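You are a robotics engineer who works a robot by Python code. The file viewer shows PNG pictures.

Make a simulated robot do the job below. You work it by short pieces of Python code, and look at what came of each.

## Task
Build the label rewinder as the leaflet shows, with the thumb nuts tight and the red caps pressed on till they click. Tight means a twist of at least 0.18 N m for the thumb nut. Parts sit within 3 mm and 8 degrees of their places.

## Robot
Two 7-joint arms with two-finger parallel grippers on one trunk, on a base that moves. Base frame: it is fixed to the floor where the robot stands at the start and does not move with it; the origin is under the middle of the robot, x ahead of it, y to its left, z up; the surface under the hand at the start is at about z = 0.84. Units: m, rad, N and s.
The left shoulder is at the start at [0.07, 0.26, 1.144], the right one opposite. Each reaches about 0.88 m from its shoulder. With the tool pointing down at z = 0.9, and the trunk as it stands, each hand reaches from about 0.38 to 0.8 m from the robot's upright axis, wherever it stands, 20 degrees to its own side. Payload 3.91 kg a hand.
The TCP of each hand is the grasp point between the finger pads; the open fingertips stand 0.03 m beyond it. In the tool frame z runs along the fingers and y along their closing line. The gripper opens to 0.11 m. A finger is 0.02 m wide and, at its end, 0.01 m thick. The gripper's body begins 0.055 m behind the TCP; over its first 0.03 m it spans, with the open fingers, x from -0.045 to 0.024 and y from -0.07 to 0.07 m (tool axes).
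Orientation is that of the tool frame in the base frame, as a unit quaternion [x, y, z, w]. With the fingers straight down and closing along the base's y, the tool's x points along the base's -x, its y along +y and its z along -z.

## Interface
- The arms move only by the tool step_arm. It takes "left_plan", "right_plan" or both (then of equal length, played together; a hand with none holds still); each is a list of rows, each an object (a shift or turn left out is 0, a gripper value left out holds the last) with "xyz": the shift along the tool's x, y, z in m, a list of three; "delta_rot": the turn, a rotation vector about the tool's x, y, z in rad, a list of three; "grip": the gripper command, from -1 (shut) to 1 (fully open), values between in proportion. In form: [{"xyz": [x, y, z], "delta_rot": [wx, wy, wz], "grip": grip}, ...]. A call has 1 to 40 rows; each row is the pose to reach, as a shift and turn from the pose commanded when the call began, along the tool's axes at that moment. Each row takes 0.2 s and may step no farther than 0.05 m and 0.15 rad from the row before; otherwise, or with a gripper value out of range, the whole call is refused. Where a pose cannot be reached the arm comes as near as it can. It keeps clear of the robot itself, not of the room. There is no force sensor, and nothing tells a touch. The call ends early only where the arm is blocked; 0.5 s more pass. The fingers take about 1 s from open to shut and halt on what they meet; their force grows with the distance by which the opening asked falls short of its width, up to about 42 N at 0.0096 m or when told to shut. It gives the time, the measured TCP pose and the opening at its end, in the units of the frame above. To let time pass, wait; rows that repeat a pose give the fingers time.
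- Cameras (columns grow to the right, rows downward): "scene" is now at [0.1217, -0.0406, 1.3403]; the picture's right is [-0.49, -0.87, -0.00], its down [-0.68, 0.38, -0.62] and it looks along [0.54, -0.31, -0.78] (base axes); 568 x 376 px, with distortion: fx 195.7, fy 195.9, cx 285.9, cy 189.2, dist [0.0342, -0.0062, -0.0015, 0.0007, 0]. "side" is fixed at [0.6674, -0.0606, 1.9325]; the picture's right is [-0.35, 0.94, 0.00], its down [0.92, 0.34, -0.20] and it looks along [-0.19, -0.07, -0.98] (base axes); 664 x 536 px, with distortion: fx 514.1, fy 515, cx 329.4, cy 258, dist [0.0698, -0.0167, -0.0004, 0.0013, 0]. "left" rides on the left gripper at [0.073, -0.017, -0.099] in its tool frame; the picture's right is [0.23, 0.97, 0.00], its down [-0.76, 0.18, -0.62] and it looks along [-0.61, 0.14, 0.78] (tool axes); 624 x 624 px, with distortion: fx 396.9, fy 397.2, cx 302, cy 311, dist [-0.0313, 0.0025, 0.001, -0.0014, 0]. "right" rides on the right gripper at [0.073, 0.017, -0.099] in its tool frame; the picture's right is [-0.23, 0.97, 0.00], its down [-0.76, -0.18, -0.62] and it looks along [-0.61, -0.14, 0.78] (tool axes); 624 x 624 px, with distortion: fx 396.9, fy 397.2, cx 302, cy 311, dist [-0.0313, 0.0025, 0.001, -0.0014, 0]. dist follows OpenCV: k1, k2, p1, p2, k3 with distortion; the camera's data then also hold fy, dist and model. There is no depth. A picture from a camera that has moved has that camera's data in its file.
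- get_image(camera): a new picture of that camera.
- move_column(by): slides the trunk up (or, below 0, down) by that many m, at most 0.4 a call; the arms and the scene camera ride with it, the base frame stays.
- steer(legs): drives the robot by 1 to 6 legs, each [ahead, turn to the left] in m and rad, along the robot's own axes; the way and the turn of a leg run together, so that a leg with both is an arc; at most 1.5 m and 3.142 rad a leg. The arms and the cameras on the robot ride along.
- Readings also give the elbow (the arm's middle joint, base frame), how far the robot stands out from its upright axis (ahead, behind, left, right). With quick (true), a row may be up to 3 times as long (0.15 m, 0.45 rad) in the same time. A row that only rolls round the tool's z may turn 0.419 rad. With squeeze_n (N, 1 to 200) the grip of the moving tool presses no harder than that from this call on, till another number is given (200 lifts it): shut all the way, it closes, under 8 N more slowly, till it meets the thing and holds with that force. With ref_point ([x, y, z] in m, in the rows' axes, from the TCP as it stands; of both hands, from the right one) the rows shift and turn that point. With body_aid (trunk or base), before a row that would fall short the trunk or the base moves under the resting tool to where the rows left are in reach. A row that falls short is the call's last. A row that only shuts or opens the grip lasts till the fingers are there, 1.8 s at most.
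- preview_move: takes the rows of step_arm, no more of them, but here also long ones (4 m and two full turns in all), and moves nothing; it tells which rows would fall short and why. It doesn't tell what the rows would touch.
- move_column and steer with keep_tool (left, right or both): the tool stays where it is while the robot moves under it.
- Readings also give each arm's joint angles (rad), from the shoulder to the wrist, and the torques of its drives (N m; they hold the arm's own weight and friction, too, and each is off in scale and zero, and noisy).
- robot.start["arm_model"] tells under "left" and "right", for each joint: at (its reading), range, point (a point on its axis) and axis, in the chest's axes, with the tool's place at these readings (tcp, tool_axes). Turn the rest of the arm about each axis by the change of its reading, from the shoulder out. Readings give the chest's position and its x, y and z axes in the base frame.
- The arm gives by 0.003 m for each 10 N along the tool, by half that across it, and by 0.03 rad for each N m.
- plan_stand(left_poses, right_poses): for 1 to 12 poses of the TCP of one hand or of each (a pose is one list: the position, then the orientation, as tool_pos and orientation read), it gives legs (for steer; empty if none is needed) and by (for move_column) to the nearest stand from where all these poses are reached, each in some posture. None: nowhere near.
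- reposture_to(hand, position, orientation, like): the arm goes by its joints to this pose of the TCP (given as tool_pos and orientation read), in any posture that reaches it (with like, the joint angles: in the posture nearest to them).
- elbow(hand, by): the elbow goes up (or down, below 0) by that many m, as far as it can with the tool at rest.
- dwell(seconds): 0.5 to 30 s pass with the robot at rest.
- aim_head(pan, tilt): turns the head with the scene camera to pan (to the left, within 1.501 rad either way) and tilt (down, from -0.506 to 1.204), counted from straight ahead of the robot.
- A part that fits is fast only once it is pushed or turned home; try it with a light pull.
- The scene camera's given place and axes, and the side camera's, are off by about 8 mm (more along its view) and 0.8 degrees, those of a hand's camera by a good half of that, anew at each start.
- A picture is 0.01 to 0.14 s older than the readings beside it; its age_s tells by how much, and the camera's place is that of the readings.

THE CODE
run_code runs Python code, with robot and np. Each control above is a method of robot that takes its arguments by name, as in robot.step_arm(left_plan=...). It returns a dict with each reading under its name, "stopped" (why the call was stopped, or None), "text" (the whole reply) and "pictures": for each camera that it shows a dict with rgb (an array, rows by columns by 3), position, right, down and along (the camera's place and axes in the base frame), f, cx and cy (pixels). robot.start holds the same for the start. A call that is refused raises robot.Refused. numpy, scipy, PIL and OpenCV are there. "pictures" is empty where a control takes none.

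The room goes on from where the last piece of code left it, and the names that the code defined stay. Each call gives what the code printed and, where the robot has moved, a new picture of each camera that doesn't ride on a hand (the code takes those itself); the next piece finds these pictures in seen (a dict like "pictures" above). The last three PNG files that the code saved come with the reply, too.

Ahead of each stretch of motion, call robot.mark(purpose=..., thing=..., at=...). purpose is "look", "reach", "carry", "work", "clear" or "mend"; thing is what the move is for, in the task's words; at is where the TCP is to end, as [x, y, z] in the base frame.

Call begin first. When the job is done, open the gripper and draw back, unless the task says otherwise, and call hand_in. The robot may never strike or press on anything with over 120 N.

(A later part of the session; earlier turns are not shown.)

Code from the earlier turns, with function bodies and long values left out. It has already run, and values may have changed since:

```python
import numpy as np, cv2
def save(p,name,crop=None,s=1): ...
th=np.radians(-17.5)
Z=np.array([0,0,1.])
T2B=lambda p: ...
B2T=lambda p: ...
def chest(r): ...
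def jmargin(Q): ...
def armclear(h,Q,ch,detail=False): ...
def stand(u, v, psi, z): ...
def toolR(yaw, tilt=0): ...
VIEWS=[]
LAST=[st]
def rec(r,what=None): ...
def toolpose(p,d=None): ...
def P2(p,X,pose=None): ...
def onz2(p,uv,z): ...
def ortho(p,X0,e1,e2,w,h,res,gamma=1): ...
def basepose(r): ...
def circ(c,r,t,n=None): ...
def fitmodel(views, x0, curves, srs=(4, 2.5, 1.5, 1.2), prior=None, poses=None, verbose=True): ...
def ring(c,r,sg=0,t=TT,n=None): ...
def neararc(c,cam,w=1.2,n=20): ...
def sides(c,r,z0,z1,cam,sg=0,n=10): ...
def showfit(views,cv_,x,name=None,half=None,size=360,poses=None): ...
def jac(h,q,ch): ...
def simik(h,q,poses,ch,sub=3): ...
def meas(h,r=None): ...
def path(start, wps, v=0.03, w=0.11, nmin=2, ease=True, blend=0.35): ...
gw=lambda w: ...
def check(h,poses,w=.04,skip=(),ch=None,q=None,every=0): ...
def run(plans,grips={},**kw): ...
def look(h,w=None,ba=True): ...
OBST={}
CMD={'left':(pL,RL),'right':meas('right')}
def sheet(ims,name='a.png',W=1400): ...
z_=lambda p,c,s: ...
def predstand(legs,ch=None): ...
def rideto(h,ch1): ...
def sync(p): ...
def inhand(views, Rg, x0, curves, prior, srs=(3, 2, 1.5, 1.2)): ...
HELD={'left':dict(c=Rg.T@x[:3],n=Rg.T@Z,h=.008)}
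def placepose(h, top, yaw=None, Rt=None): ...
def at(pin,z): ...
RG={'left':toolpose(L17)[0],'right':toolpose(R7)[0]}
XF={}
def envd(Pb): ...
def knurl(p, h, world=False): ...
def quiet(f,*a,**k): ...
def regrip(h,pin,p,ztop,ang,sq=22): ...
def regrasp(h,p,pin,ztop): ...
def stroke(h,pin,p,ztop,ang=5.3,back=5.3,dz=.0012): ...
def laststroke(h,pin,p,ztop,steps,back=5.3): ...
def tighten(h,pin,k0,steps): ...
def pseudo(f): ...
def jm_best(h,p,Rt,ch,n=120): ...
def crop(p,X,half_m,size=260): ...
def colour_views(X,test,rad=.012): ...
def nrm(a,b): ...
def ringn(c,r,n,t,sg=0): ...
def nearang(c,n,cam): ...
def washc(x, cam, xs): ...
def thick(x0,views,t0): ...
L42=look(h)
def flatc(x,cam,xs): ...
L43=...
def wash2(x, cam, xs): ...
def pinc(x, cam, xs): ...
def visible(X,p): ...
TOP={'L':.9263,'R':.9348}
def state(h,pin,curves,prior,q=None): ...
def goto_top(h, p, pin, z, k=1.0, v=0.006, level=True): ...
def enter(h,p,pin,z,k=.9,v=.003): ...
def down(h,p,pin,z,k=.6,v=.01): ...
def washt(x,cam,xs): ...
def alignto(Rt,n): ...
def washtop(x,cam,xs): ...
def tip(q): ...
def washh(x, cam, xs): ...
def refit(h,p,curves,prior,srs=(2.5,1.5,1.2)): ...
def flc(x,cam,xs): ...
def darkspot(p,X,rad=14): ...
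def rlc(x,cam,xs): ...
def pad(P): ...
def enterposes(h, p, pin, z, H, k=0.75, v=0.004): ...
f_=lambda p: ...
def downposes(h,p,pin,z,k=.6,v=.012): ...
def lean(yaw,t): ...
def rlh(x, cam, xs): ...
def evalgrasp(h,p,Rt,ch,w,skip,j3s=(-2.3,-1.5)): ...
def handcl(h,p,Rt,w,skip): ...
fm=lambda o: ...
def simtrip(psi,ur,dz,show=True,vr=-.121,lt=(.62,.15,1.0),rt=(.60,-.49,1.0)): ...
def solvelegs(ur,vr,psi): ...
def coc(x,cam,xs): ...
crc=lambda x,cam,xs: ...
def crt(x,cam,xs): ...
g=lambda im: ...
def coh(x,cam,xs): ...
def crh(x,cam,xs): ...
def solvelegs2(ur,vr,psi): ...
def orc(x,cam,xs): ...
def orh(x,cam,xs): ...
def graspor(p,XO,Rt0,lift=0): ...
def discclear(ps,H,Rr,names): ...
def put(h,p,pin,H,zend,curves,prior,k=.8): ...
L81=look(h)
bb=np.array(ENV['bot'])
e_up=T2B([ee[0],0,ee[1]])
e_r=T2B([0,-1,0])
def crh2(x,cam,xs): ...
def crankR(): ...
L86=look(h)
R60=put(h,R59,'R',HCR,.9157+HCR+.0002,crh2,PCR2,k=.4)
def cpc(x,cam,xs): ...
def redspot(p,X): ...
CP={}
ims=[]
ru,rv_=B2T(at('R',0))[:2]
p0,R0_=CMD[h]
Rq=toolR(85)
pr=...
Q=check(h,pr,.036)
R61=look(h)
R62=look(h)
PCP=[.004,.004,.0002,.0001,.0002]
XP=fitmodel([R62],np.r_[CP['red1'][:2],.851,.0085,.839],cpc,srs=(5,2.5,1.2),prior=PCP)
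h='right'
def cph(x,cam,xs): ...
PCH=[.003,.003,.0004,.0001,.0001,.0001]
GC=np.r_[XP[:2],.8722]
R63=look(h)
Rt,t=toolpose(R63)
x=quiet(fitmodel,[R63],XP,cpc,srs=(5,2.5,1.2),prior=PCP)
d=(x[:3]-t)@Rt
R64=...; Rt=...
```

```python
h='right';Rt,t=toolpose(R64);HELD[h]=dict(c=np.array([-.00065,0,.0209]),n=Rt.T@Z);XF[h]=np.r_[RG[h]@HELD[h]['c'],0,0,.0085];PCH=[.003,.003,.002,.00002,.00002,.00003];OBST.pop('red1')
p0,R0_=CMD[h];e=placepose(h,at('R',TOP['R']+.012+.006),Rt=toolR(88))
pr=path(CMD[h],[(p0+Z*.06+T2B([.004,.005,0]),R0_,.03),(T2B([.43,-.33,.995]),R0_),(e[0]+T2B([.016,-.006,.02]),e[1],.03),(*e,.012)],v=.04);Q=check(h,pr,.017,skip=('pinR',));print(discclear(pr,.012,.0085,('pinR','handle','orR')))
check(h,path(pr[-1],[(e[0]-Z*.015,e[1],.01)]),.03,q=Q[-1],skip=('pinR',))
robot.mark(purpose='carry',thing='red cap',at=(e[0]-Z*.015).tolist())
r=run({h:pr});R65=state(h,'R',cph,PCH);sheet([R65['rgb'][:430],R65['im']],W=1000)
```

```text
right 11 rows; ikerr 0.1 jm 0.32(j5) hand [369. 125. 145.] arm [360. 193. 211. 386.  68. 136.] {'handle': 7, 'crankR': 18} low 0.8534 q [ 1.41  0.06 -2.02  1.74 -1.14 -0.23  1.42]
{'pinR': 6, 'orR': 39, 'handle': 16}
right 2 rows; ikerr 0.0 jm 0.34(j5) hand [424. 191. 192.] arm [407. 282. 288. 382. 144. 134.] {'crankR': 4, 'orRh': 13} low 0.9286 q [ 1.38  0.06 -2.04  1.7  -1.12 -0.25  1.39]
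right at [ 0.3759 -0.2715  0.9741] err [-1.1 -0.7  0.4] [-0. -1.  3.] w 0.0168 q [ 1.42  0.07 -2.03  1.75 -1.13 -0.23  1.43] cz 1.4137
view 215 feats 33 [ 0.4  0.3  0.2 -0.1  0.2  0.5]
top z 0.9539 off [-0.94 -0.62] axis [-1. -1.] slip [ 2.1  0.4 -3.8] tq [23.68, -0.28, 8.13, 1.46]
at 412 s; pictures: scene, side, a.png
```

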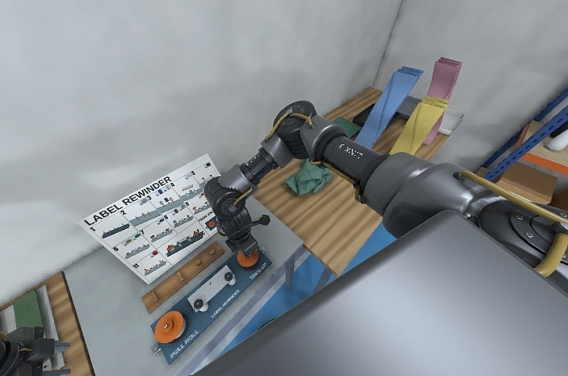

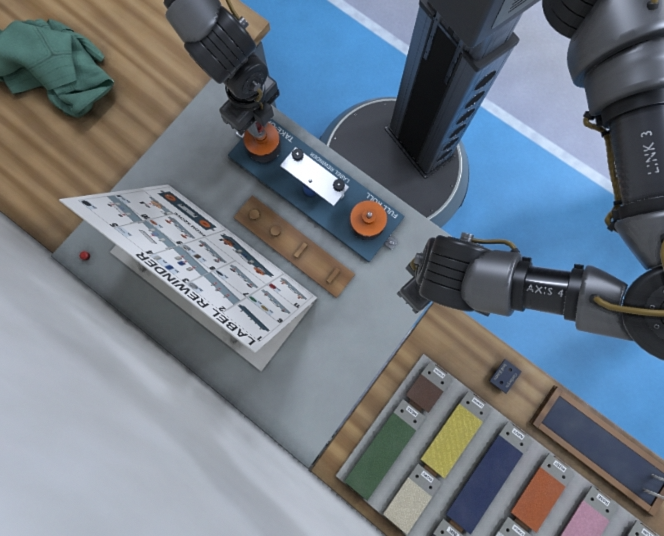

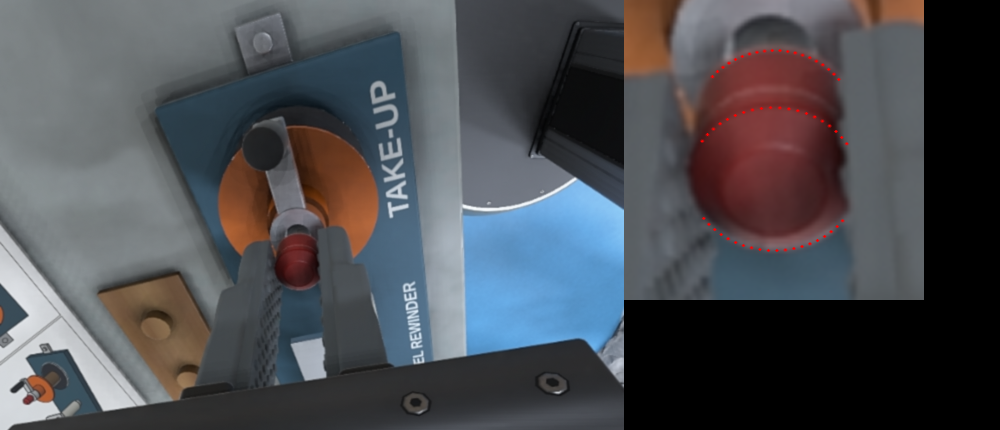

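```python
h='right';PCH=[.003,.003,.00005,.00002,.00002,.0002]
def force(h,r1,r0):
    P_,Rt_,J=jac(h,np.array(r1[h+'_joint angles']),chest(r1));d=np.array(r1[h+'_joint torques'])-np.array(r0[h+'_joint torques']);return B2T(np.linalg.lstsq(-J[:3].T[:5],d[:5],rcond=None)[0]).round(1)
r0=LAST[0]
r=run({h:enterposes(h,R65,'R',TOP['R']+.012-.004,.012,k=.75,v=.003)});R66=state(h,'R',cph,PCH);print('depth on pin %.1f'%((TOP['R']+.012-R66['z'])*1000),force(h,r,r0));sheet([R66['rgb'][:430],R66['im']],W=1000)
```

```text
right at [ 0.3765 -0.2704  0.9636] err [-0.3  0.7 -0.1] [ 2. -3. -1.] w 0.0168 q [ 1.4   0.06 -2.04  1.72 -1.11 -0.24  1.4 ] cz 1.4137
view 216 feats 29 [ 0.4  0.2 -0.7 -0.1 -0.3  0.9]
top z 0.9429 off [-0.3   0.04] axis [ 1. -4.] slip [ 0.  -0.2 -0. ] tq [22.38, 0.83, 6.51, 1.35]
depth on pin 3.9 [1.  2.2 3.2]
at 413 s; pictures: scene, side, a.png
```

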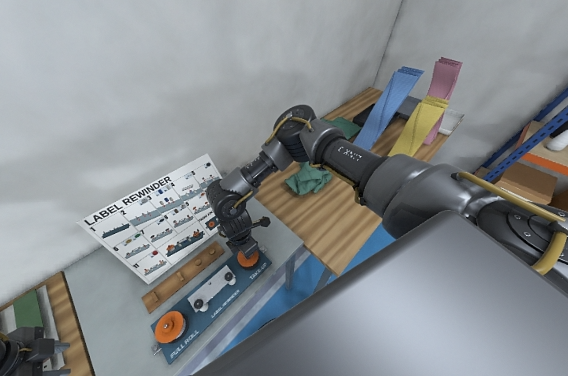

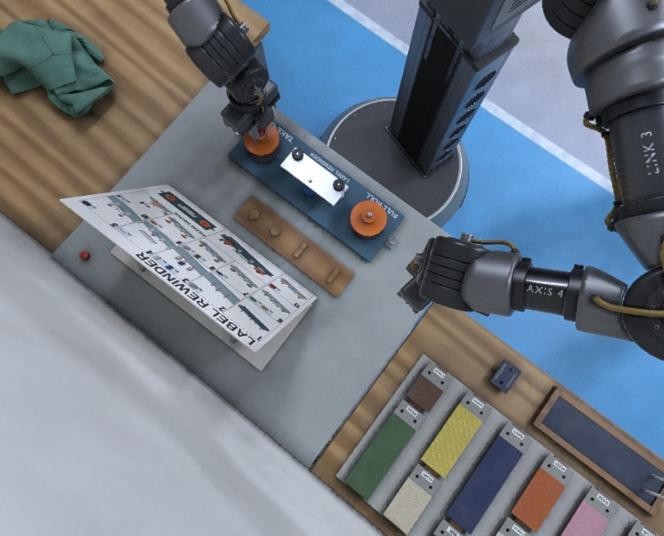

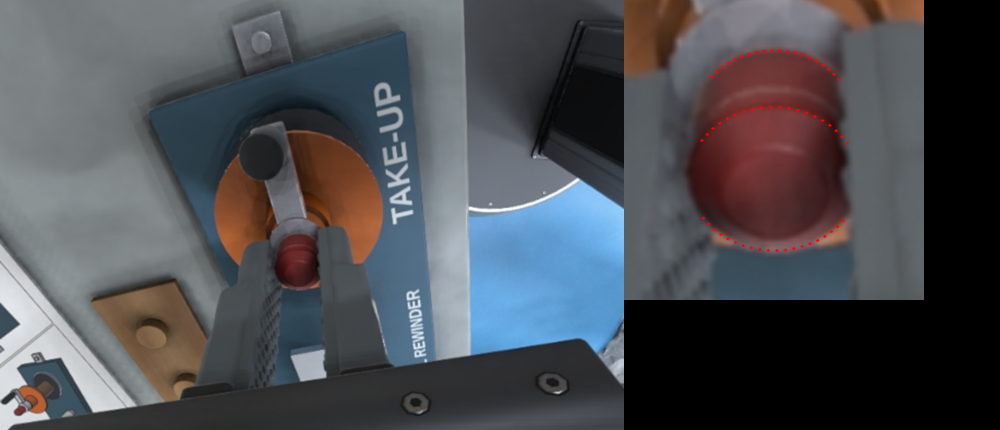

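```python
h='right';sync(R66);p0,R0_=CMD[h];r0=LAST[0];zfree=p0[2]
robot.mark(purpose='work',thing='red cap',at=(p0-Z*.005).tolist())
r=run({h:path(CMD[h],[(p0-Z*.0125,R0_,.003)],ease=False)});R67=state(h,'R',cph,PCH);print('depth on pin %.1f'%((TOP['R']+.012-R67['z'])*1000),force(h,r,r0));sheet([z_(R66,(200,100,400,330),2.5),z_(R67,(200,100,400,330),2.5)],W=1000)
```

```text
right at [ 0.3769 -0.2713  0.9602] err [ 0.1 -0.4  8.9] [8. 3. 1.] w 0.0168 q [ 1.39  0.06 -2.04  1.7  -1.11 -0.25  1.39] cz 1.4132
view 217 feats 27 [ 0.2  0.6 -0.1 -0.2 -0.4 -0.5]
top z 0.9394 off [-0.27  0.57] axis [-6. -2.] slip [ 0.1 -0.2 -0. ] tq [11.74, 0.16, 0.75, 0.18]
depth on pin 7.4 [-0.4 -3.6 30.2]
at 415 s; pictures: scene, side, a.png
```

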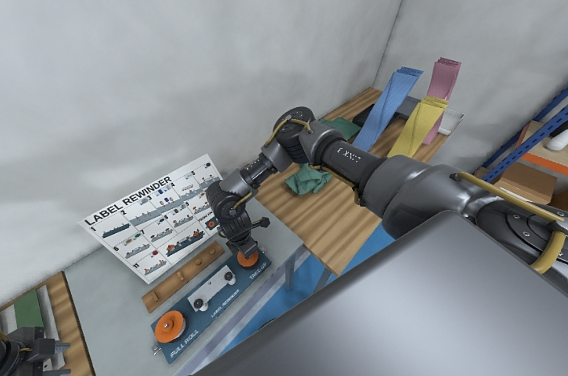

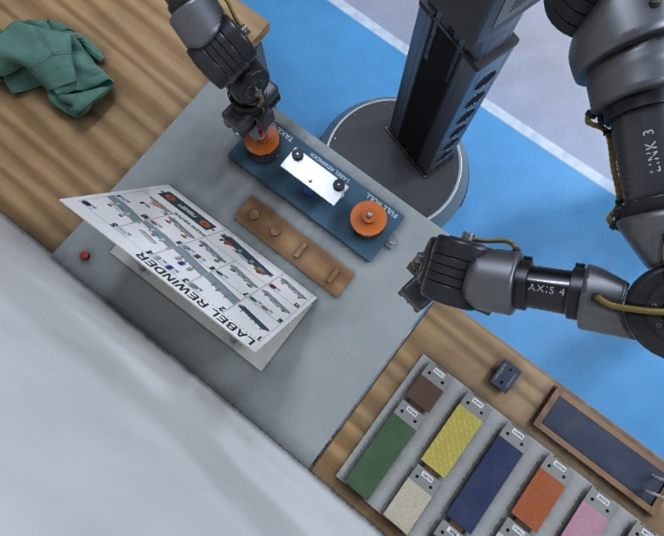

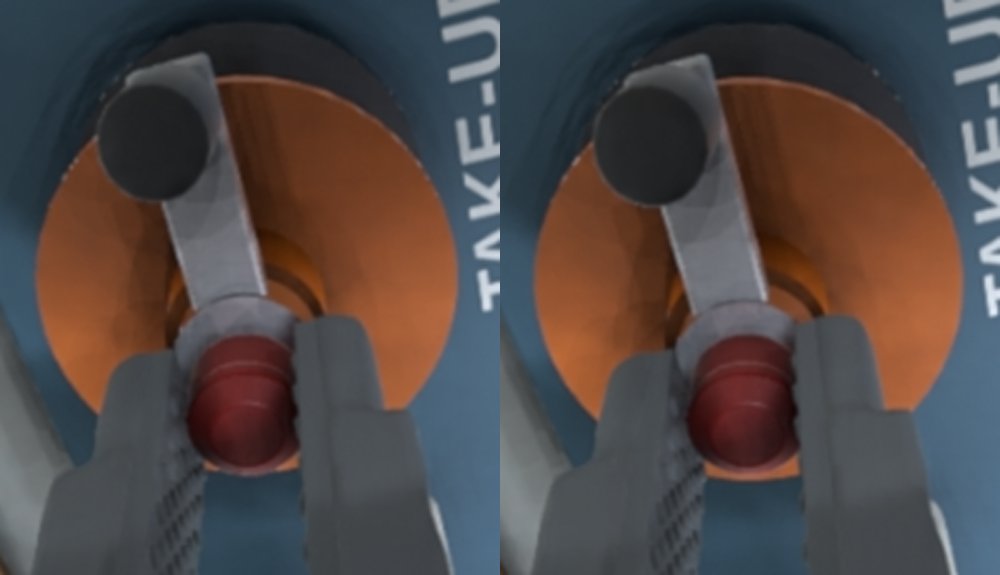

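```python
h='right';p1,R0_=CMD[h]
r=run({h:path(CMD[h],[(p1-Z*.0036,R0_,.002)],ease=False)});R68=state(h,'R',cph,PCH);print('depth on pin %.1f'%((TOP['R']+.012-R68['z'])*1000),force(h,r,r0));sheet([z_(R67,(200,100,400,330),2.5),z_(R68,(200,100,400,330),2.5)],W=1000)
```

```text
right at [ 0.3777 -0.2696  0.9588] err [ 0.9  1.3 11.1] [8. 3. 1.] w 0.017 q [ 1.38  0.06 -2.04  1.7  -1.11 -0.25  1.39] cz 1.4129
view 218 feats 27 [-0.2  0.1  0.8 -1.1 -0.3 -0.2]
top z 0.9374 off [-0.08  0.68] axis [-5. -1.] slip [-0.6 -0.2  0. ] tq [11.81, -0.19, 0.25, 0.31]
depth on pin 9.4 [-0.2 -3.7 30.3]
at 416 s; pictures: scene, side, a.png
```

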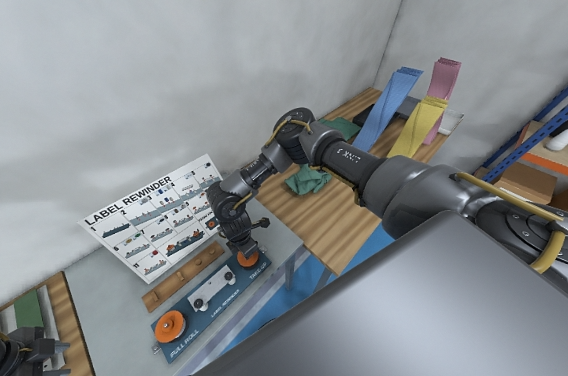

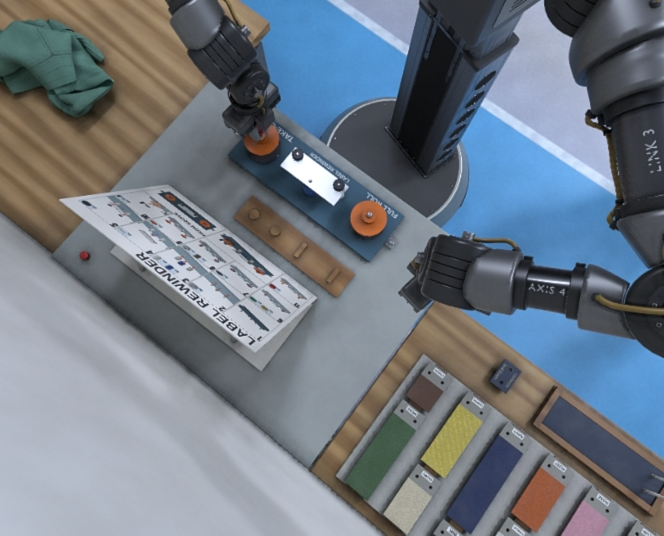

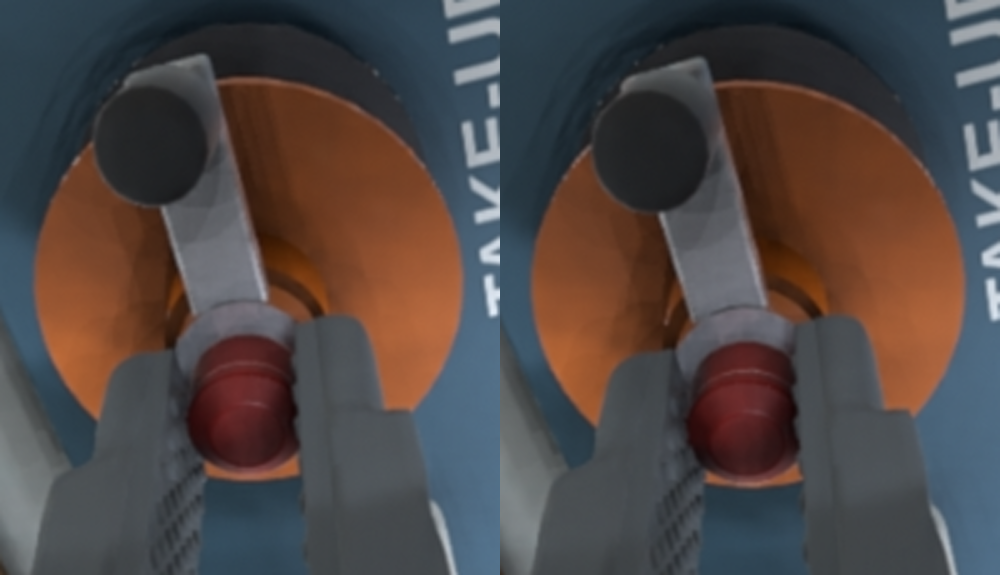

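```python
h='right';p1,R0_=CMD[h];zn=toolpose(R68)[1][2];print(zn-p1[2])
r=run({h:path(CMD[h],[(np.r_[p1[:2],zn-.001],R0_,.005),(np.r_[p1[:2],zn+.002],R0_,.0015)],ease=False,blend=0)});R69=state(h,'R',cph,PCH);print('hand rose %.1f mm'%((toolpose(R69)[1][2]-zn)*1000),force(h,r,r0))
def shiftof(a,b,box):
    x0,y0,x1,y1=box;w=np.outer(np.hanning(y1-y0),np.hanning(x1-x0)).astype(np.float32);A=a['rgbf'].astype(np.float32).sum(2);B=b['rgbf'].astype(np.float32).sum(2)
    M=np.eye(2,3,dtype=np.float32);M[:,2]=[x0,y0];cc,M=cv2.findTransformECC(A[y0:y1,x0:x1],B,M,cv2.MOTION_TRANSLATION,(3,100,1e-6),None,1);return (M[:,2]-[x0,y0]).round(2)
for a,b in ((R66,R67),(R67,R68),(R68,R69)):print('cap',shiftof(a,b,(284,232,312,295)),'crank hub',shiftof(a,b,(270,200,325,230)))
sheet([z_(R68,(200,100,400,330),2.5),z_(R69,(200,100,400,330),2.5)],W=1000)
```

```text
0.010614282036972233
right at [ 0.3778 -0.2697  0.9587] err [ 1.   1.2 -1.6] [2. 1. 1.] w 0.0166 q [ 1.38  0.06 -2.04  1.71 -1.11 -0.25  1.39] cz 1.4141
view 219 feats 27 [-0.6 -0.2  0.3 -0.3 -0.3 -0.1]
top z 0.9372 off [-0.1   0.59] axis [-1. -4.] slip [-0.6 -0.2  0. ] tq [25.68, 1.27, 7.64, 1.09]
hand rose -0.2 mm [-1.   1.8 -7.4]
cap [0.03 0.45] crank hub [0.24 2.22]
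cap [0.02 3.05] crank hub [-0.43  2.21]
cap [-0.01  0.02] crank hub [-0.3   0.09]
at 417 s; pictures: scene, side, a.png
```

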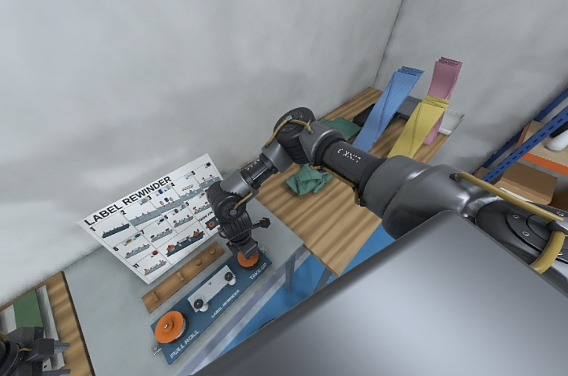

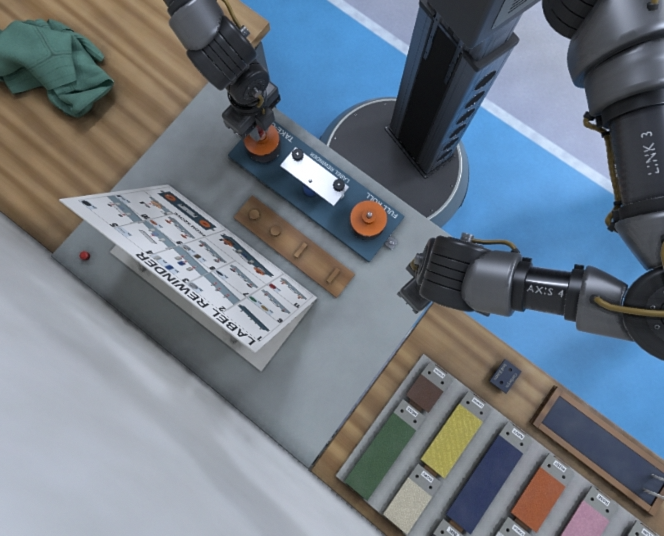

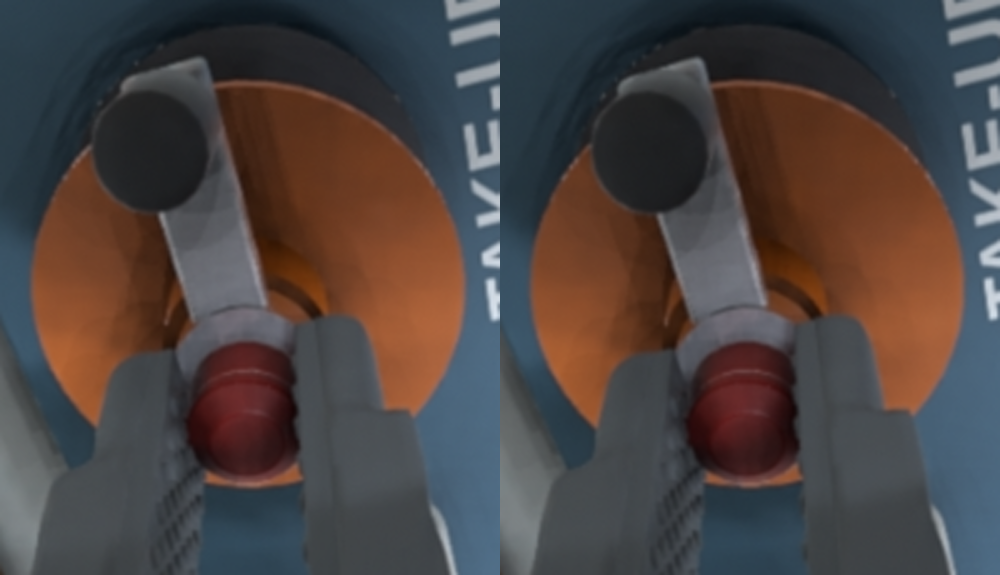

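```python
def over(p,items,X,hm=.016,size=600):
    im,M=crop(p,X,hm,size);im=np.clip((im/255.)**.8*300,0,255).astype(np.uint8)
    for c,r_,col in items:
        for a in P2(p,circ(c,r_,np.linspace(0,6.28,50))):cv2.circle(im,tuple(np.round(M@np.r_[a,1]).astype(int)),1,col,-1)
    return im
G_,B_=(0,255,0),(0,255,255)
ims=[over(L81,[(at('R',.9348),.0043,G_),(at('R',.9157),.0141,B_),(at('R',.9157),.0053,B_)],at('R',.925),.02),over(L86,[(at('L',.9263),.0043,G_),(at('L',.9153),.0141,B_),(at('L',.9153),.0053,B_)],at('L',.92),.02),
 over(R61,[(at('R',.9348),.0043,G_),(at('R',.926),.012,B_)],at('R',.93),.02),over(R69,[(at('R',.9397),.0085,G_),(at('R',.9277),.0085,G_),(at('R',.926),.012,B_)],at('R',.933),.02)]
sheet(ims,W=1200)
X1=T2B([bb[0]+.0034,-.19,bb[1]])+e_up*.05
sheet([ortho(p,X1,e_r,-e_up,.07,.06,.00012) for p in (L42,L43)],'b.png',1200)
```

```text
at 417 s; pictures: a.png, b.png
```

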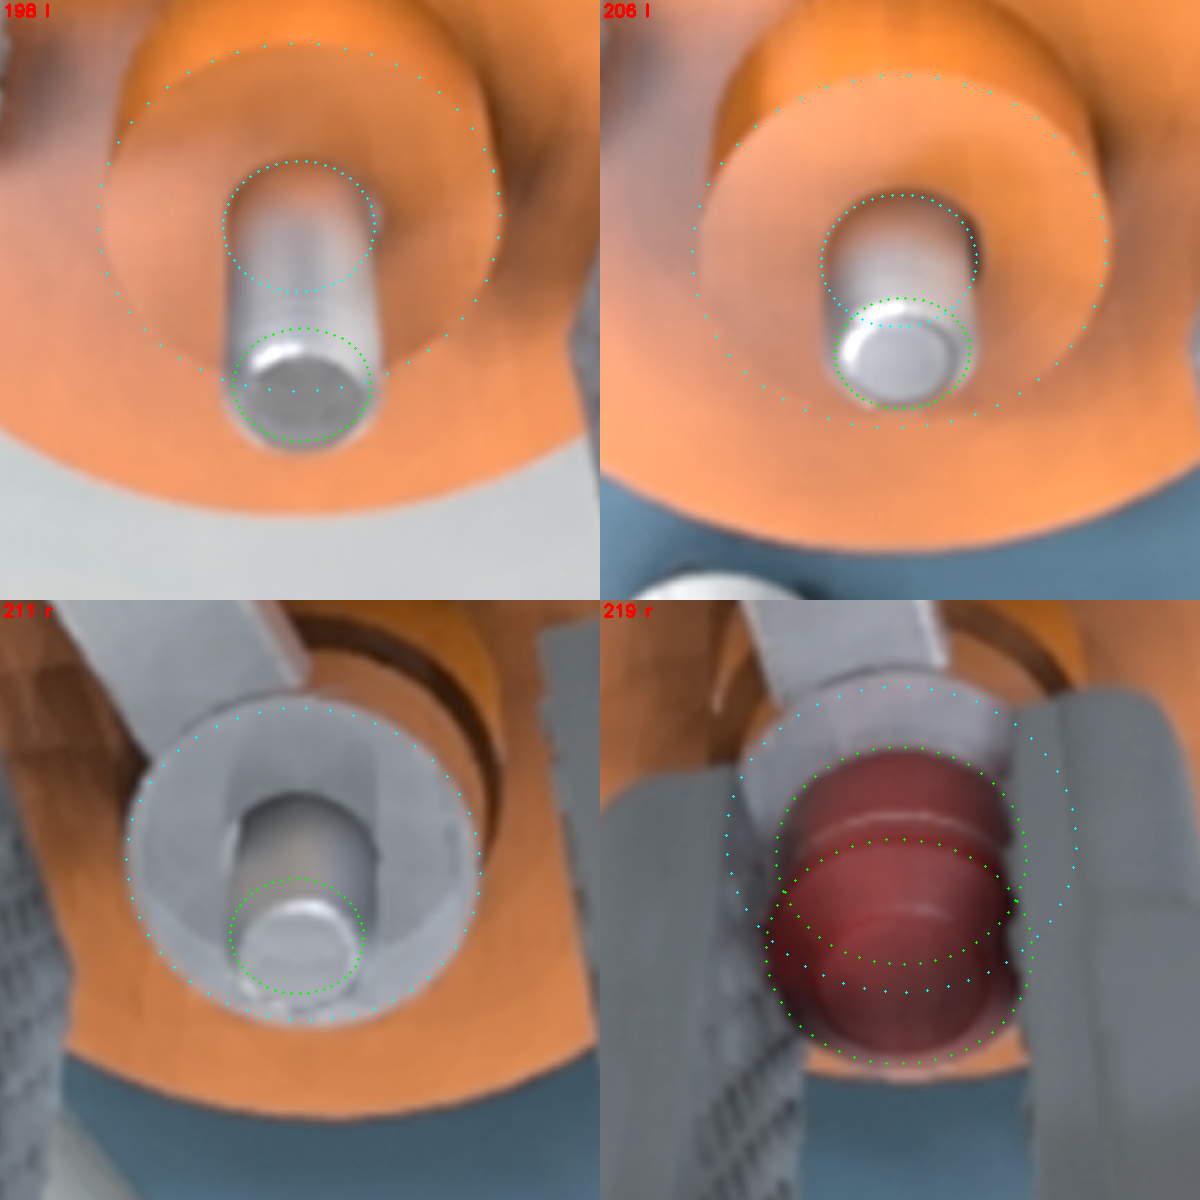

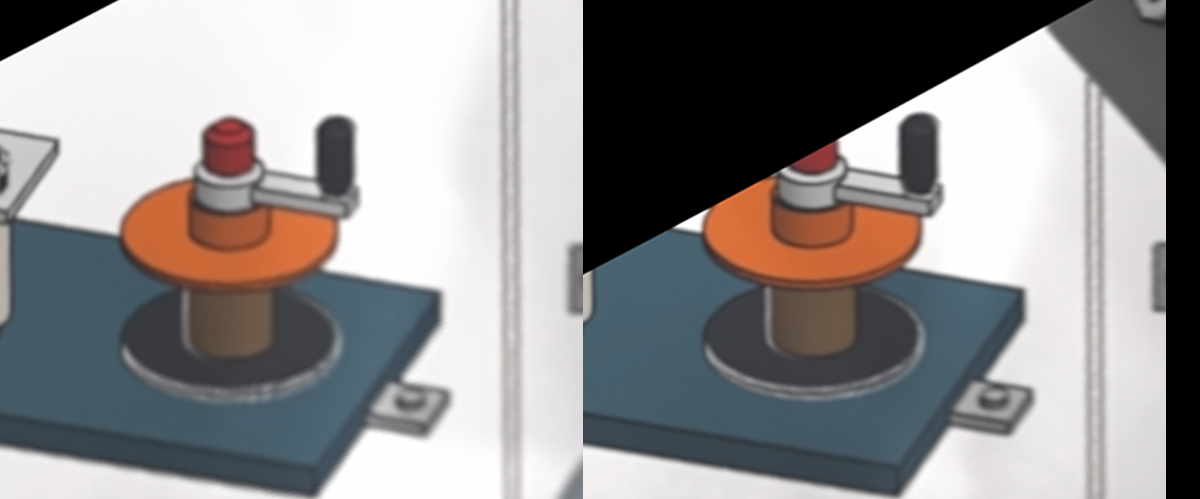

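```python
TOP={'L':.927,'R':.9367};OBST['capR']=(ru,rv_,.0085,.943);OBST['red2']=(.8063,-.4174,.0085,.854)
res=[]
for ur in (.06,.09,.12,.15):
  for vr in (-.13,-.10,-.07,-.04):
    if min(np.hypot(ur-.305,vr-.18),np.hypot(ur-.31,vr+.425))<.325:continue
    for psi in (15,22,30):
        ch=stand(ur,vr,psi,1.414)
        g=evalgrasp('right',T2B([.791,-.4174,.872]),toolR(90),ch,.06,())
        o=[jm_best('right',T2B([.3765,.0199,z]),toolR(100),ch) for z in (.95,.985)]
        c=[round(1000*armclear('right',q[None],ch,True)[0,-1]) if q is not None else -1 for m,q in o]
        print(ur,vr,psi,fm(g),'| pinL',['%.2f'%m for m,q in o],c)
```

```text
0.06 -0.13 15 - | pinL ['0.18', '0.17'] [104, 110]
0.06 -0.13 22 - | pinL ['0.27', '0.25'] [115, 119]
0.06 -0.13 30 19@-1.61[-2.28,-1.57]e0.5 | pinL ['0.33', '0.34'] [125, 128]
0.06 -0.1 15 - | pinL ['0.21', '0.22'] [110, 115]
0.06 -0.1 22 - | pinL ['0.30', '0.29'] [120, 123]
0.06 -0.1 30 13@-1.77[-2.30,-1.77]e0.5 | pinL ['0.38', '0.37'] [129, 131]
0.06 -0.07 15 - | pinL ['0.26', '0.27'] [116, 120]
0.06 -0.07 22 - | pinL ['0.35', '0.31'] [124, 127]
0.06 -0.07 30 3@-2.28[-2.28,-1.98]e0.6 | pinL ['0.30', '0.24'] [132, 131]
0.06 -0.04 15 - | pinL ['0.32', '0.29'] [121, 124]
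0.06 -0.04 22 - | pinL ['0.29', '0.30'] [129, 132]
0.06 -0.04 30 0@-2.19[-2.30,-2.19]e0.5 | pinL ['0.35', '0.31'] [137, 139]
0.09 -0.13 15 - | pinL ['0.13', '0.12'] [101, 107]
0.09 -0.13 22 19@-1.56[-2.29,-1.52]e0.5 | pinL ['0.21', '0.19'] [110, 115]
0.09 -0.13 30 15@-1.69[-2.28,-1.54]e0.9 | pinL ['0.31', '0.27'] [119, 123]
0.09 -0.1 15 - | pinL ['0.19', '0.17'] [105, 111]
0.09 -0.1 22 19@-1.70[-2.29,-1.64]e0.5 | pinL ['0.26', '0.23'] [114, 118]
0.09 -0.1 30 16@-1.56[-2.28,-1.51]e0.8 | pinL ['0.34', '0.31'] [123, 126]
0.09 -0.07 15 - | pinL ['0.23', '0.22'] [111, 115]
0.09 -0.07 22 15@-1.84[-1.95,-1.84]e0.5 | pinL ['0.29', '0.26'] [119, 122]
0.09 -0.07 30 19@-1.50[-2.27,-1.50]e0.7 | pinL ['0.34', '0.31'] [126, 127]
0.12 -0.13 15 17@-1.54[-2.29,-1.54]e0.6 | pinL ['0.08', '0.06'] [96, 102]
0.12 -0.13 22 14@-1.89[-2.28,-1.51]e0.9 | pinL ['0.14', '0.12'] [106, 108]
0.12 -0.13 30 13@-2.27[-2.27,-1.52]e1.1 | pinL ['0.23', '0.19'] [114, 117]
0.12 -0.1 15 19@-1.64[-2.29,-1.53]e0.5 | pinL ['0.14', '0.12'] [101, 106]
0.12 -0.1 22 15@-1.81[-2.28,-1.53]e0.9 | pinL ['0.19', '0.16'] [109, 113]
0.12 -0.1 30 14@-1.83[-2.27,-1.53]e1.1 | pinL ['0.27', '0.24'] [116, 119]
0.15 -0.13 15 13@-2.27[-2.27,-1.51]e1.0 | pinL ['0.06', '0.04'] [87, 93]
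0.15 -0.13 22 14@-2.29[-2.29,-1.83]e1.2 | pinL ['0.12', '0.10'] [97, 103]
0.15 -0.13 30 12@-2.26[-2.26,-2.01]e1.3 | pinL ['0.15', '0.13'] [104, 108]
at 417 s; pictures: none, as the robot has not moved
```

```python
h='right';p0,R0_=meas(h);R0_=CMD[h][1];ch0=chest(LAST[0]);legs=[[.108,.785]];ch1=predstand(legs);print(B2T(ch1[1]),np.degrees(np.arctan2(ch1[0][1,0],ch1[0][0,0])-th),B2T(rideto('left',ch1)[0]))
W0=(T2B([.50,-.47,.99]),toolR(90))
pr=path(CMD[h],[(CMD[h][0]+Z*.042,R0_,.025),(T2B([.43,-.33,1.005]),R0_),W0],v=.04);Q=check(h,pr,.034,skip=('capR',))
ps=[]
for f in np.linspace(0,1,21)[1:]:
    c=predstand([[legs[0][0]*f,legs[0][1]*f]]);M=ch0[0]@c[0].T;ps.append((M@(W0[0]-c[1])+ch0[1],M@W0[1]))
Qs=simik(h,Q[-1],ps,ch0);print(Qs[::5].round(2),Qs[-1].round(2),jmargin(Qs[:,:7]).min())
p2=path(W0,[(T2B([.72,-.485,.965]),toolR(90)),(T2B([.785,-.44,.925]),toolR(90),.025),(T2B([.79,-.4174,.90]),toolR(90),.02),(T2B([.791,-.4174,.872]),toolR(90),.012)],v=.04)
Q2=check(h,p2,.06,ch=ch1,q=Qs[-1,:7],skip=('red2',))
p3=path(p2[-1],[(T2B([.788,-.425,.91]),toolR(90)),(T2B([.75,-.475,.95]),toolR(90)),(T2B([.58,-.46,.985]),toolR(90)),(T2B([.46,-.25,1.01]),toolR(100)),(T2B([.39,0,1.0]),toolR(110)),(T2B([.3765,.02,.95]),toolR(110))],v=.04)
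check(h,p3,.018,ch=ch1,q=Q2[-1],skip=('red2','pinL'));
```

```text
[ 0.0973 -0.1002  1.4141] 29.02865102866144 [0.2072 0.4368 1.02  ]
right 10 rows; ikerr 0.0 jm 0.31(j5) hand [302. 123. 158.] arm [304. 199. 233. 386. 154. 136.] {'pinR': 13, 'crankR': 14} low 0.9395 q [ 1.51  0.29 -2.12  1.26 -1.01  0.11  0.74]
[[ 1.52  0.37 -2.11  1.35 -1.01  0.07  0.78  0.  ]
 [ 1.53  0.71 -2.13  1.71 -0.99 -0.1   0.93  0.  ]
 [ 1.54  1.05 -2.19  1.97 -0.97 -0.25  1.    0.  ]
 [ 1.53  1.42 -2.25  2.15 -0.94 -0.38  0.95  0.  ]] [ 1.49  1.75 -2.29  2.22 -0.88 -0.44  0.81  0.  ] 0.27329673037890645
right 16 rows; ikerr 0.1 jm 0.28(j3) hand [10. 44. 80.] arm [ 13.  13.  93. 164.  57. 204.] {'handle': 170, 'orR': 185} low 0.8420 q [ 1.2   0.93 -2.22  0.96 -0.63  0.29  0.76]
right 24 rows; ikerr 11.6 jm 0.02(j4) hand [12. 38. 85.] arm [ 14.  18.  99. 111.  72. 104.] {'orLh': 5, 'orL': 19} low 0.8569 q [ 1.36 -0.1  -2.16  1.96 -1.11 -0.41  2.18]
at 417 s; pictures: none, as the robot has not moved
```

```python
def trylegs(legs,W0,verbose=True):
    ch1=predstand(legs);print(legs,B2T(ch1[1]).round(3),np.degrees(np.arctan2(ch1[0][1,0],ch1[0][0,0])-th).round(1))
    pr=path(CMD[h],[(CMD[h][0]+Z*.042,R0_,.025),(T2B([.44,-.32,1.008]),R0_),W0],v=.04);Q=check(h,pr,.034,skip=('capR',))
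    ps=[]
    for f in np.linspace(0,1,21)[1:]:
        c=predstand([[legs[0][0]*f,legs[0][1]*f]]);M=ch0[0]@c[0].T;ps.append((M@(W0[0]-c[1])+ch0[1],M@W0[1]))
    Qs=simik(h,Q[-1],ps,ch0);print(Qs[-1].round(2),jmargin(Qs[:,:7]).min().round(2))
    p2=path(W0,[(T2B([.72,-.48,.965]),toolR(90)),(T2B([.785,-.44,.925]),toolR(90),.025),(T2B([.79,-.4174,.90]),toolR(90),.02),(T2B([.791,-.4174,.872]),toolR(90),.012)],v=.04)
    Q2=check(h,p2,.06,ch=ch1,q=Qs[-1,:7],skip=('red2',))
    p3=path(p2[-1],[(T2B([.788,-.425,.91]),toolR(90)),(T2B([.75,-.475,.95]),toolR(90)),(T2B([.61,-.45,.98]),toolR(90)),(T2B([.575,-.25,.99]),toolR(95)),(T2B([.49,-.07,.995]),toolR(105)),(T2B([.39,.012,.99]),toolR(110)),(T2B([.3765,.02,.95]),toolR(110))],v=.04)
    check(h,p3,.018,ch=ch1,q=Q2[-1],skip=('red2','pinL'));return pr
for legs in ([[.108,.70]],[[.10,.74]],[[.118,.68]]):pr=trylegs(legs,(T2B([.555,-.45,1.0]),toolR(90)))
```

```text
[[0.108, 0.7]] [ 0.098 -0.105  1.414] 24.2
right 11 rows; ikerr 0.0 jm 0.31(j5) hand [246.  79. 129.] arm [249. 153. 193. 385. 154. 136.] {'pinR': 12, 'crankR': 14} low 0.9390 q [ 1.5   0.12 -2.16  0.94 -1.03  0.28  0.65]
[ 1.57  1.48 -2.23  2.12 -0.98 -0.33  0.97  0.  ] 0.34
right 14 rows; ikerr 0.0 jm 0.34(j3) hand [10. 42. 80.] arm [ 13.  10.  91. 161.  57. 192.] {'handle': 192, 'orR': 203} low 0.8420 q [ 1.21  0.78 -2.2   0.85 -0.69  0.31  0.73]
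right 23 rows; ikerr 0.1 jm 0.24(j5) hand [12. 17. 31.] arm [ 14.  17.  98. 129.  72. 114.] {'orLh': 5, 'orL': 19} low 0.8574 q [ 1.31 -0.13 -2.07  1.87 -1.2  -0.39  2.07]
[[0.1, 0.74]] [ 0.09  -0.103  1.414] 26.5
right 11 rows; ikerr 0.0 jm 0.31(j5) hand [246.  79. 129.] arm [249. 153. 193. 385. 154. 136.] {'pinR': 12, 'crankR': 14} low 0.9390 q [ 1.5   0.12 -2.16  0.94 -1.03  0.28  0.65]
[ 1.57  1.54 -2.23  2.11 -0.98 -0.32  0.94  0.  ] 0.33
right 14 rows; ikerr 0.0 jm 0.33(j3) hand [10. 42. 80.] arm [ 13.  10.  90. 161.  57. 195.] {'handle': 192, 'orR': 203} low 0.8420 q [ 1.2   0.83 -2.21  0.85 -0.67  0.33  0.73]
right 23 rows; ikerr 0.1 jm 0.25(j5) hand [12. 17. 31.] arm [ 14.  16.  96. 129.  72. 118.] {'orLh': 5, 'orL': 19} low 0.8574 q [ 1.31 -0.09 -2.08  1.9  -1.19 -0.4   2.09]
[[0.118, 0.68]] [ 0.108 -0.105  1.414] 23.0
right 11 rows; ikerr 0.0 jm 0.31(j5) hand [246.  79. 129.] arm [249. 153. 193. 385. 154. 136.] {'pinR': 12, 'crankR': 14} low 0.9390 q [ 1.5   0.12 -2.16  0.94 -1.03  0.28  0.65]
[ 1.56  1.45 -2.23  2.15 -0.98 -0.35  0.99  0.  ] 0.34
right 14 rows; ikerr 0.0 jm 0.34(j3) hand [10. 42. 80.] arm [ 13.  12.  94. 163.  57. 192.] {'handle': 192, 'orR': 203} low 0.8420 q [ 1.22  0.78 -2.2   0.9  -0.7   0.28  0.73]
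right 23 rows; ikerr 0.1 jm 0.23(j2) hand [12. 17. 31.] arm [ 14.  19. 100. 123.  72. 111.] {'orLh': 5, 'orL': 19} low 0.8574 q [ 1.3  -0.17 -2.08  1.86 -1.2  -0.39  2.08]
at 417 s; pictures: none, as the robot has not moved
```

```python
h='right';legs=[[.112,.70]];W0=(T2B([.555,-.45,1.0]),toolR(90))
robot.mark(purpose='clear',thing='red cap',at=W0[0].tolist())
run({h:[(CMD[h][0]-Z*.0015,CMD[h][1])]},{h:gw(.034)},squeeze_n=200)
R70=look(h);x=fitmodel([R70],np.r_[at('R',.9397),0,0,.0085],cph,srs=(2,1.5,1.2),prior=[.0003,.0003,.003,.0001,.0001,.0001]);print('cap rim',B2T(x[:3]),x[3:5]*100)
pr=path(CMD[h],[(CMD[h][0]+Z*.042,CMD[h][1],.025),(T2B([.44,-.32,1.008]),CMD[h][1]),W0],v=.04);r=run({h:pr})
robot.mark(purpose='reach',thing='second red cap',at=T2B([.791,-.4174,.872]).tolist())
ch0=chest(LAST[0]);r=rec(robot.steer(legs=legs,keep_tool='right'),'steer');print(r['stopped'],basepose(r)[0],np.degrees(basepose(r)[1]),B2T(meas('right')[0]),r['right_joint angles'],r['chest position'])
for k in CMD:CMD[k]=meas(k)
save(R70,'a.png',(200,100,400,330),2.5)
```

```text
right at [ 0.3772 -0.2714  0.9578] err [ 0.4 -0.5 -1. ] [2. 1. 1.] w 0.0338 q [ 1.38  0.06 -2.04  1.71 -1.11 -0.25  1.39] cz 1.4143
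view 220 feats 15 [-0.2 -0.2  0.2 -0.1  0.2 -0.1]
   n 56 / 60 rms 0.14 sd [0.16 0.23 0.42 0.06 0.05 0.04]
cap rim [ 0.3771 -0.2703  0.9412] [0.0076 0.0205]
right at [ 0.5551 -0.4515  0.9993] err [ 0.1 -1.5 -0.7] [ 0. -0. -6.] w 0.0338 q [ 1.5   0.11 -2.16  0.93 -1.03  0.28  0.64] cz 1.4146
None [ 0.1017 -0.105 ] 24.421051882282494 [ 0.5569 -0.4486  1.0005] [1.518, 1.485, -2.19, 2.124, -0.974, -0.337, 0.951] [0.0654, -0.1307, 1.4176]
at 426 s; pictures: scene, side, a.png
```

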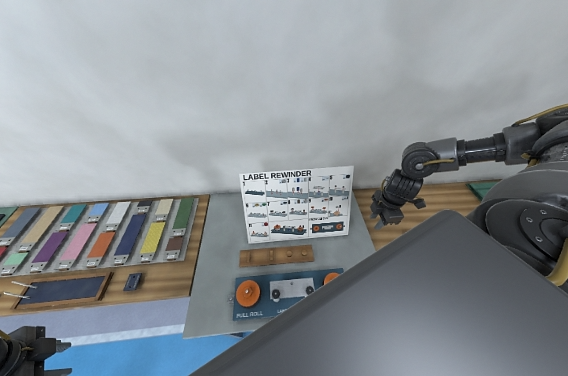

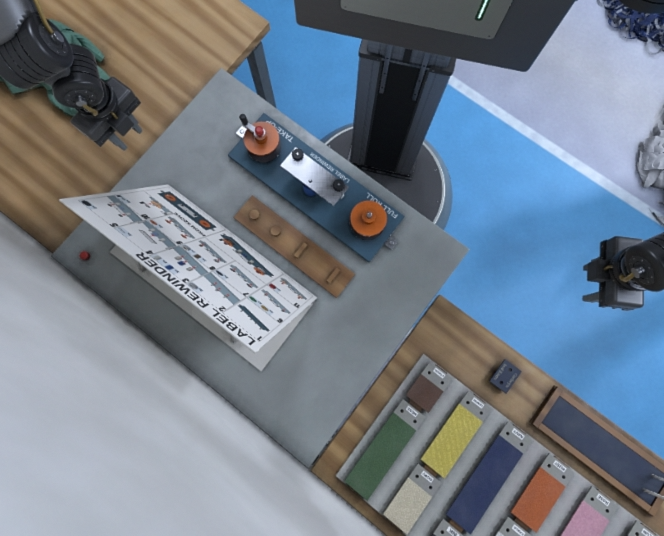

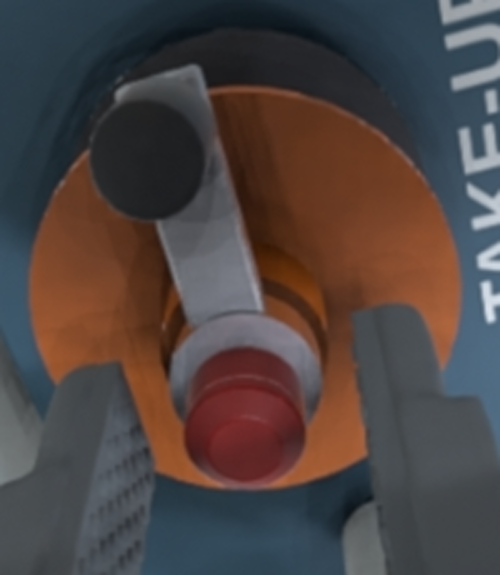

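```python
h='right'
p2=path(CMD[h],[(T2B([.71,-.48,.968]),toolR(90)),(T2B([.778,-.445,.925]),toolR(90),.025),(T2B([.783,-.428,.905]),toolR(90),.015)],v=.04);Q=check(h,p2,.06,every=3)
check(h,path(p2[-1],[(T2B([.79,-.418,.895]),toolR(90),.012),(T2B([.791,-.4174,.872]),toolR(90),.012)]),.06,q=Q[-1],skip=('red2',))
r=run({h:p2},{h:list(np.linspace(gw(.04),gw(.06),5))});R71=look(h)
XP=fitmodel([R71],np.r_[CP['red2'][:2],.851,.0085,.839],cpc,srs=(5,2.5,1.2),prior=PCP);print(B2T(XP[:3]))
sheet([R71['rgb'][:430],showfit([R71],cpc,XP,size=330)],W=1000)
```

```text
right 12 rows; ikerr 0.0 jm 0.38(j3) hand [18. 41. 91.] arm [ 21.  31. 107. 176.  90. 203.] {'red2': 21, 'handle': 192} low 0.8750 q [ 1.29  0.9  -2.17  1.03 -0.75  0.22  0.71]
    [ 0.571 -0.451  0.998] [ 1.52  1.47 -2.19  2.08 -0.96 -0.31  0.93] [231.  64. 139.] [209. 139. 184.]
    [ 0.669 -0.472  0.977] [ 1.5   1.31 -2.18  1.68 -0.9  -0.09  0.77] [133.  42. 123.] [126.  73. 139.]
    [ 0.742 -0.464  0.948] [ 1.41  1.11 -2.18  1.33 -0.82  0.1   0.71] [ 60.  42. 116.] [ 62.  43. 132.]
    [ 0.78  -0.437  0.915] [ 1.31  0.93 -2.17  1.07 -0.77  0.21  0.71] [21. 45. 99.] [ 24.  39. 114.]
    [ 0.783 -0.428  0.905] [ 1.29  0.9  -2.17  1.03 -0.75  0.22  0.71] [18. 46. 91.] [ 21.  31. 107.]
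right 6 rows; ikerr 0.0 jm 0.39(j3) hand [10. 48. 80.] arm [ 13.  10.  93. 161.  57. 192.] {'orR': 345, 'flR': 351} low 0.8420 q [ 1.19  0.8  -2.17  0.87 -0.7   0.29  0.71]
right at [ 0.7844 -0.4276  0.9037] err [ 1.4  0.4 -1.3] [ 3. -0.  3.] w 0.0604 q [ 1.25  0.9  -2.09  1.01 -0.8   0.2   0.68] cz 1.4176
view 221 feats 0 [0. 0. 0. 0. 0. 0.]
   n 71 / 72 rms 0.16 sd [0.07 0.07 0.15 0.03 0.16]
[ 0.806  -0.4173  0.8512]
at 429 s; pictures: scene, side, a.png
```

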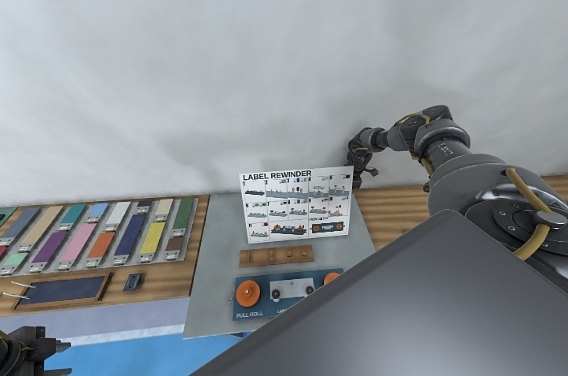

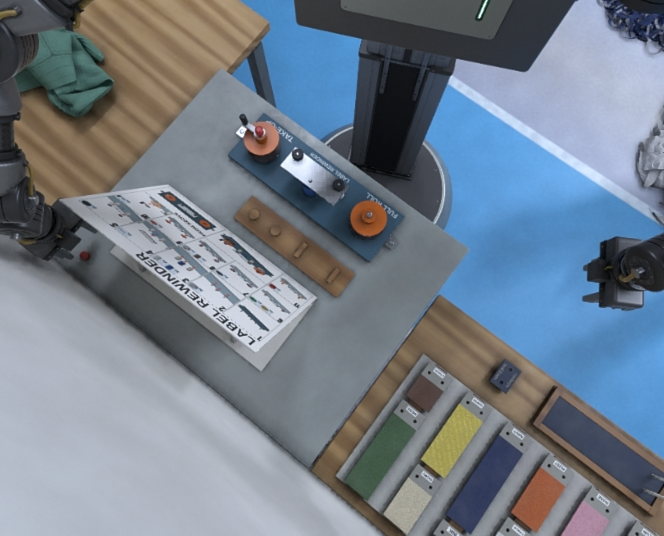

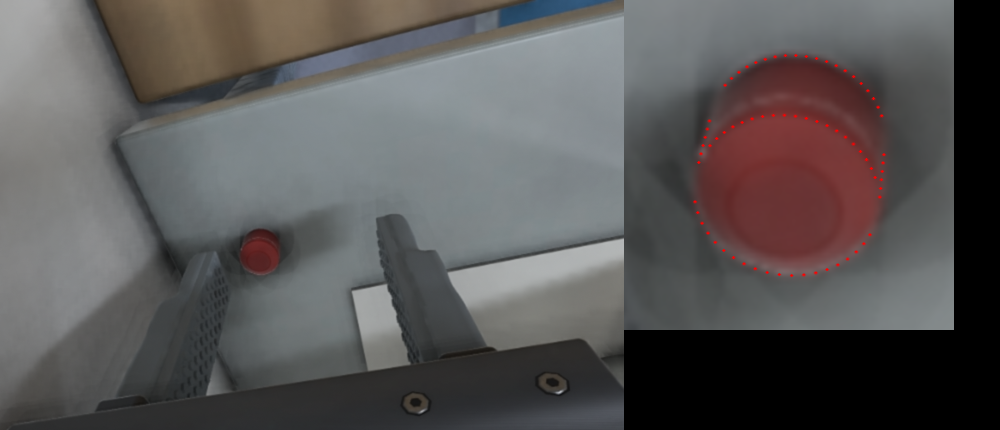

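```python
h='right';sync(R71);cv=B2T(XP[:3])[1]
ps=path(CMD[h],[(T2B([.7905,cv-.001,.892]),toolR(90),.01),(T2B([.7915,cv,.8725]),toolR(90),.01)]);Q=check(h,ps,.06,skip=())
r=run({h:ps});R72=look(h);Rt,t=toolpose(R72)
x=quiet(fitmodel,[R72],XP,cpc,srs=(5,2.5,1.2),prior=PCP);d=(x[:3]-t)@Rt;print('rim in tool',(d*1000).round(1))
if abs(d[0])<.003 and .0185<d[2]<.0238:
    g=[gw(w) for w in np.linspace(.05,.021,5)]+[-1];r=run({h:[CMD[h]]*6},{h:g},squeeze_n=40);R73=look(h,ba=False);Rt,t2=toolpose(R73);RG[h]=Rt;XF[h]=np.r_[Rt@(d*[1,0,1]),0,0,.0085];HELD[h]=dict(c=d*[1,0,1],n=Rt.T@Z)
    x,im=inhand([R73],RG[h],XF[h],cph,[.003,.003,.0001,.00001,.00001,.0002],srs=(3,2,1.2));print((Rt.T@x[:3]*1000).round(2),x[5]);sheet([z_(R73,(220,170,380,330),3),im],W=1000)
```

```text
right 6 rows; ikerr 0.1 jm 0.47(j3) hand [10. 49. 81.] arm [ 13.  10.  96. 159.  58. 192.] {'red2': 6, 'orR': 345} low 0.8425 q [ 1.17  0.8  -2.1   0.85 -0.75  0.27  0.67]
right at [ 0.7902 -0.4185  0.8717] err [-1.3 -1.3 -0.8] [ 0.  0. -6.] w 0.0604 q [ 1.17  0.81 -2.09  0.85 -0.75  0.26  0.65] cz 1.4176
view 222 feats 0 [0. 0. 0. 0. 0. 0.]
rim in tool [ -1.4 -14.9  20.7]
right at [ 0.79   -0.4182  0.8718] err [-1.5 -0.9 -0.7] [-3.  0. -6.] w 0.0167 q [ 1.17  0.81 -2.09  0.85 -0.75  0.26  0.65] cz 1.4176
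   n 55 / 60 rms 0.26 sd [0.07 0.07 0.1  0.01 0.01 0.04]
[-0.78 -0.19 20.68] 0.008679843424177849
at 433 s; pictures: scene, side, a.png
```

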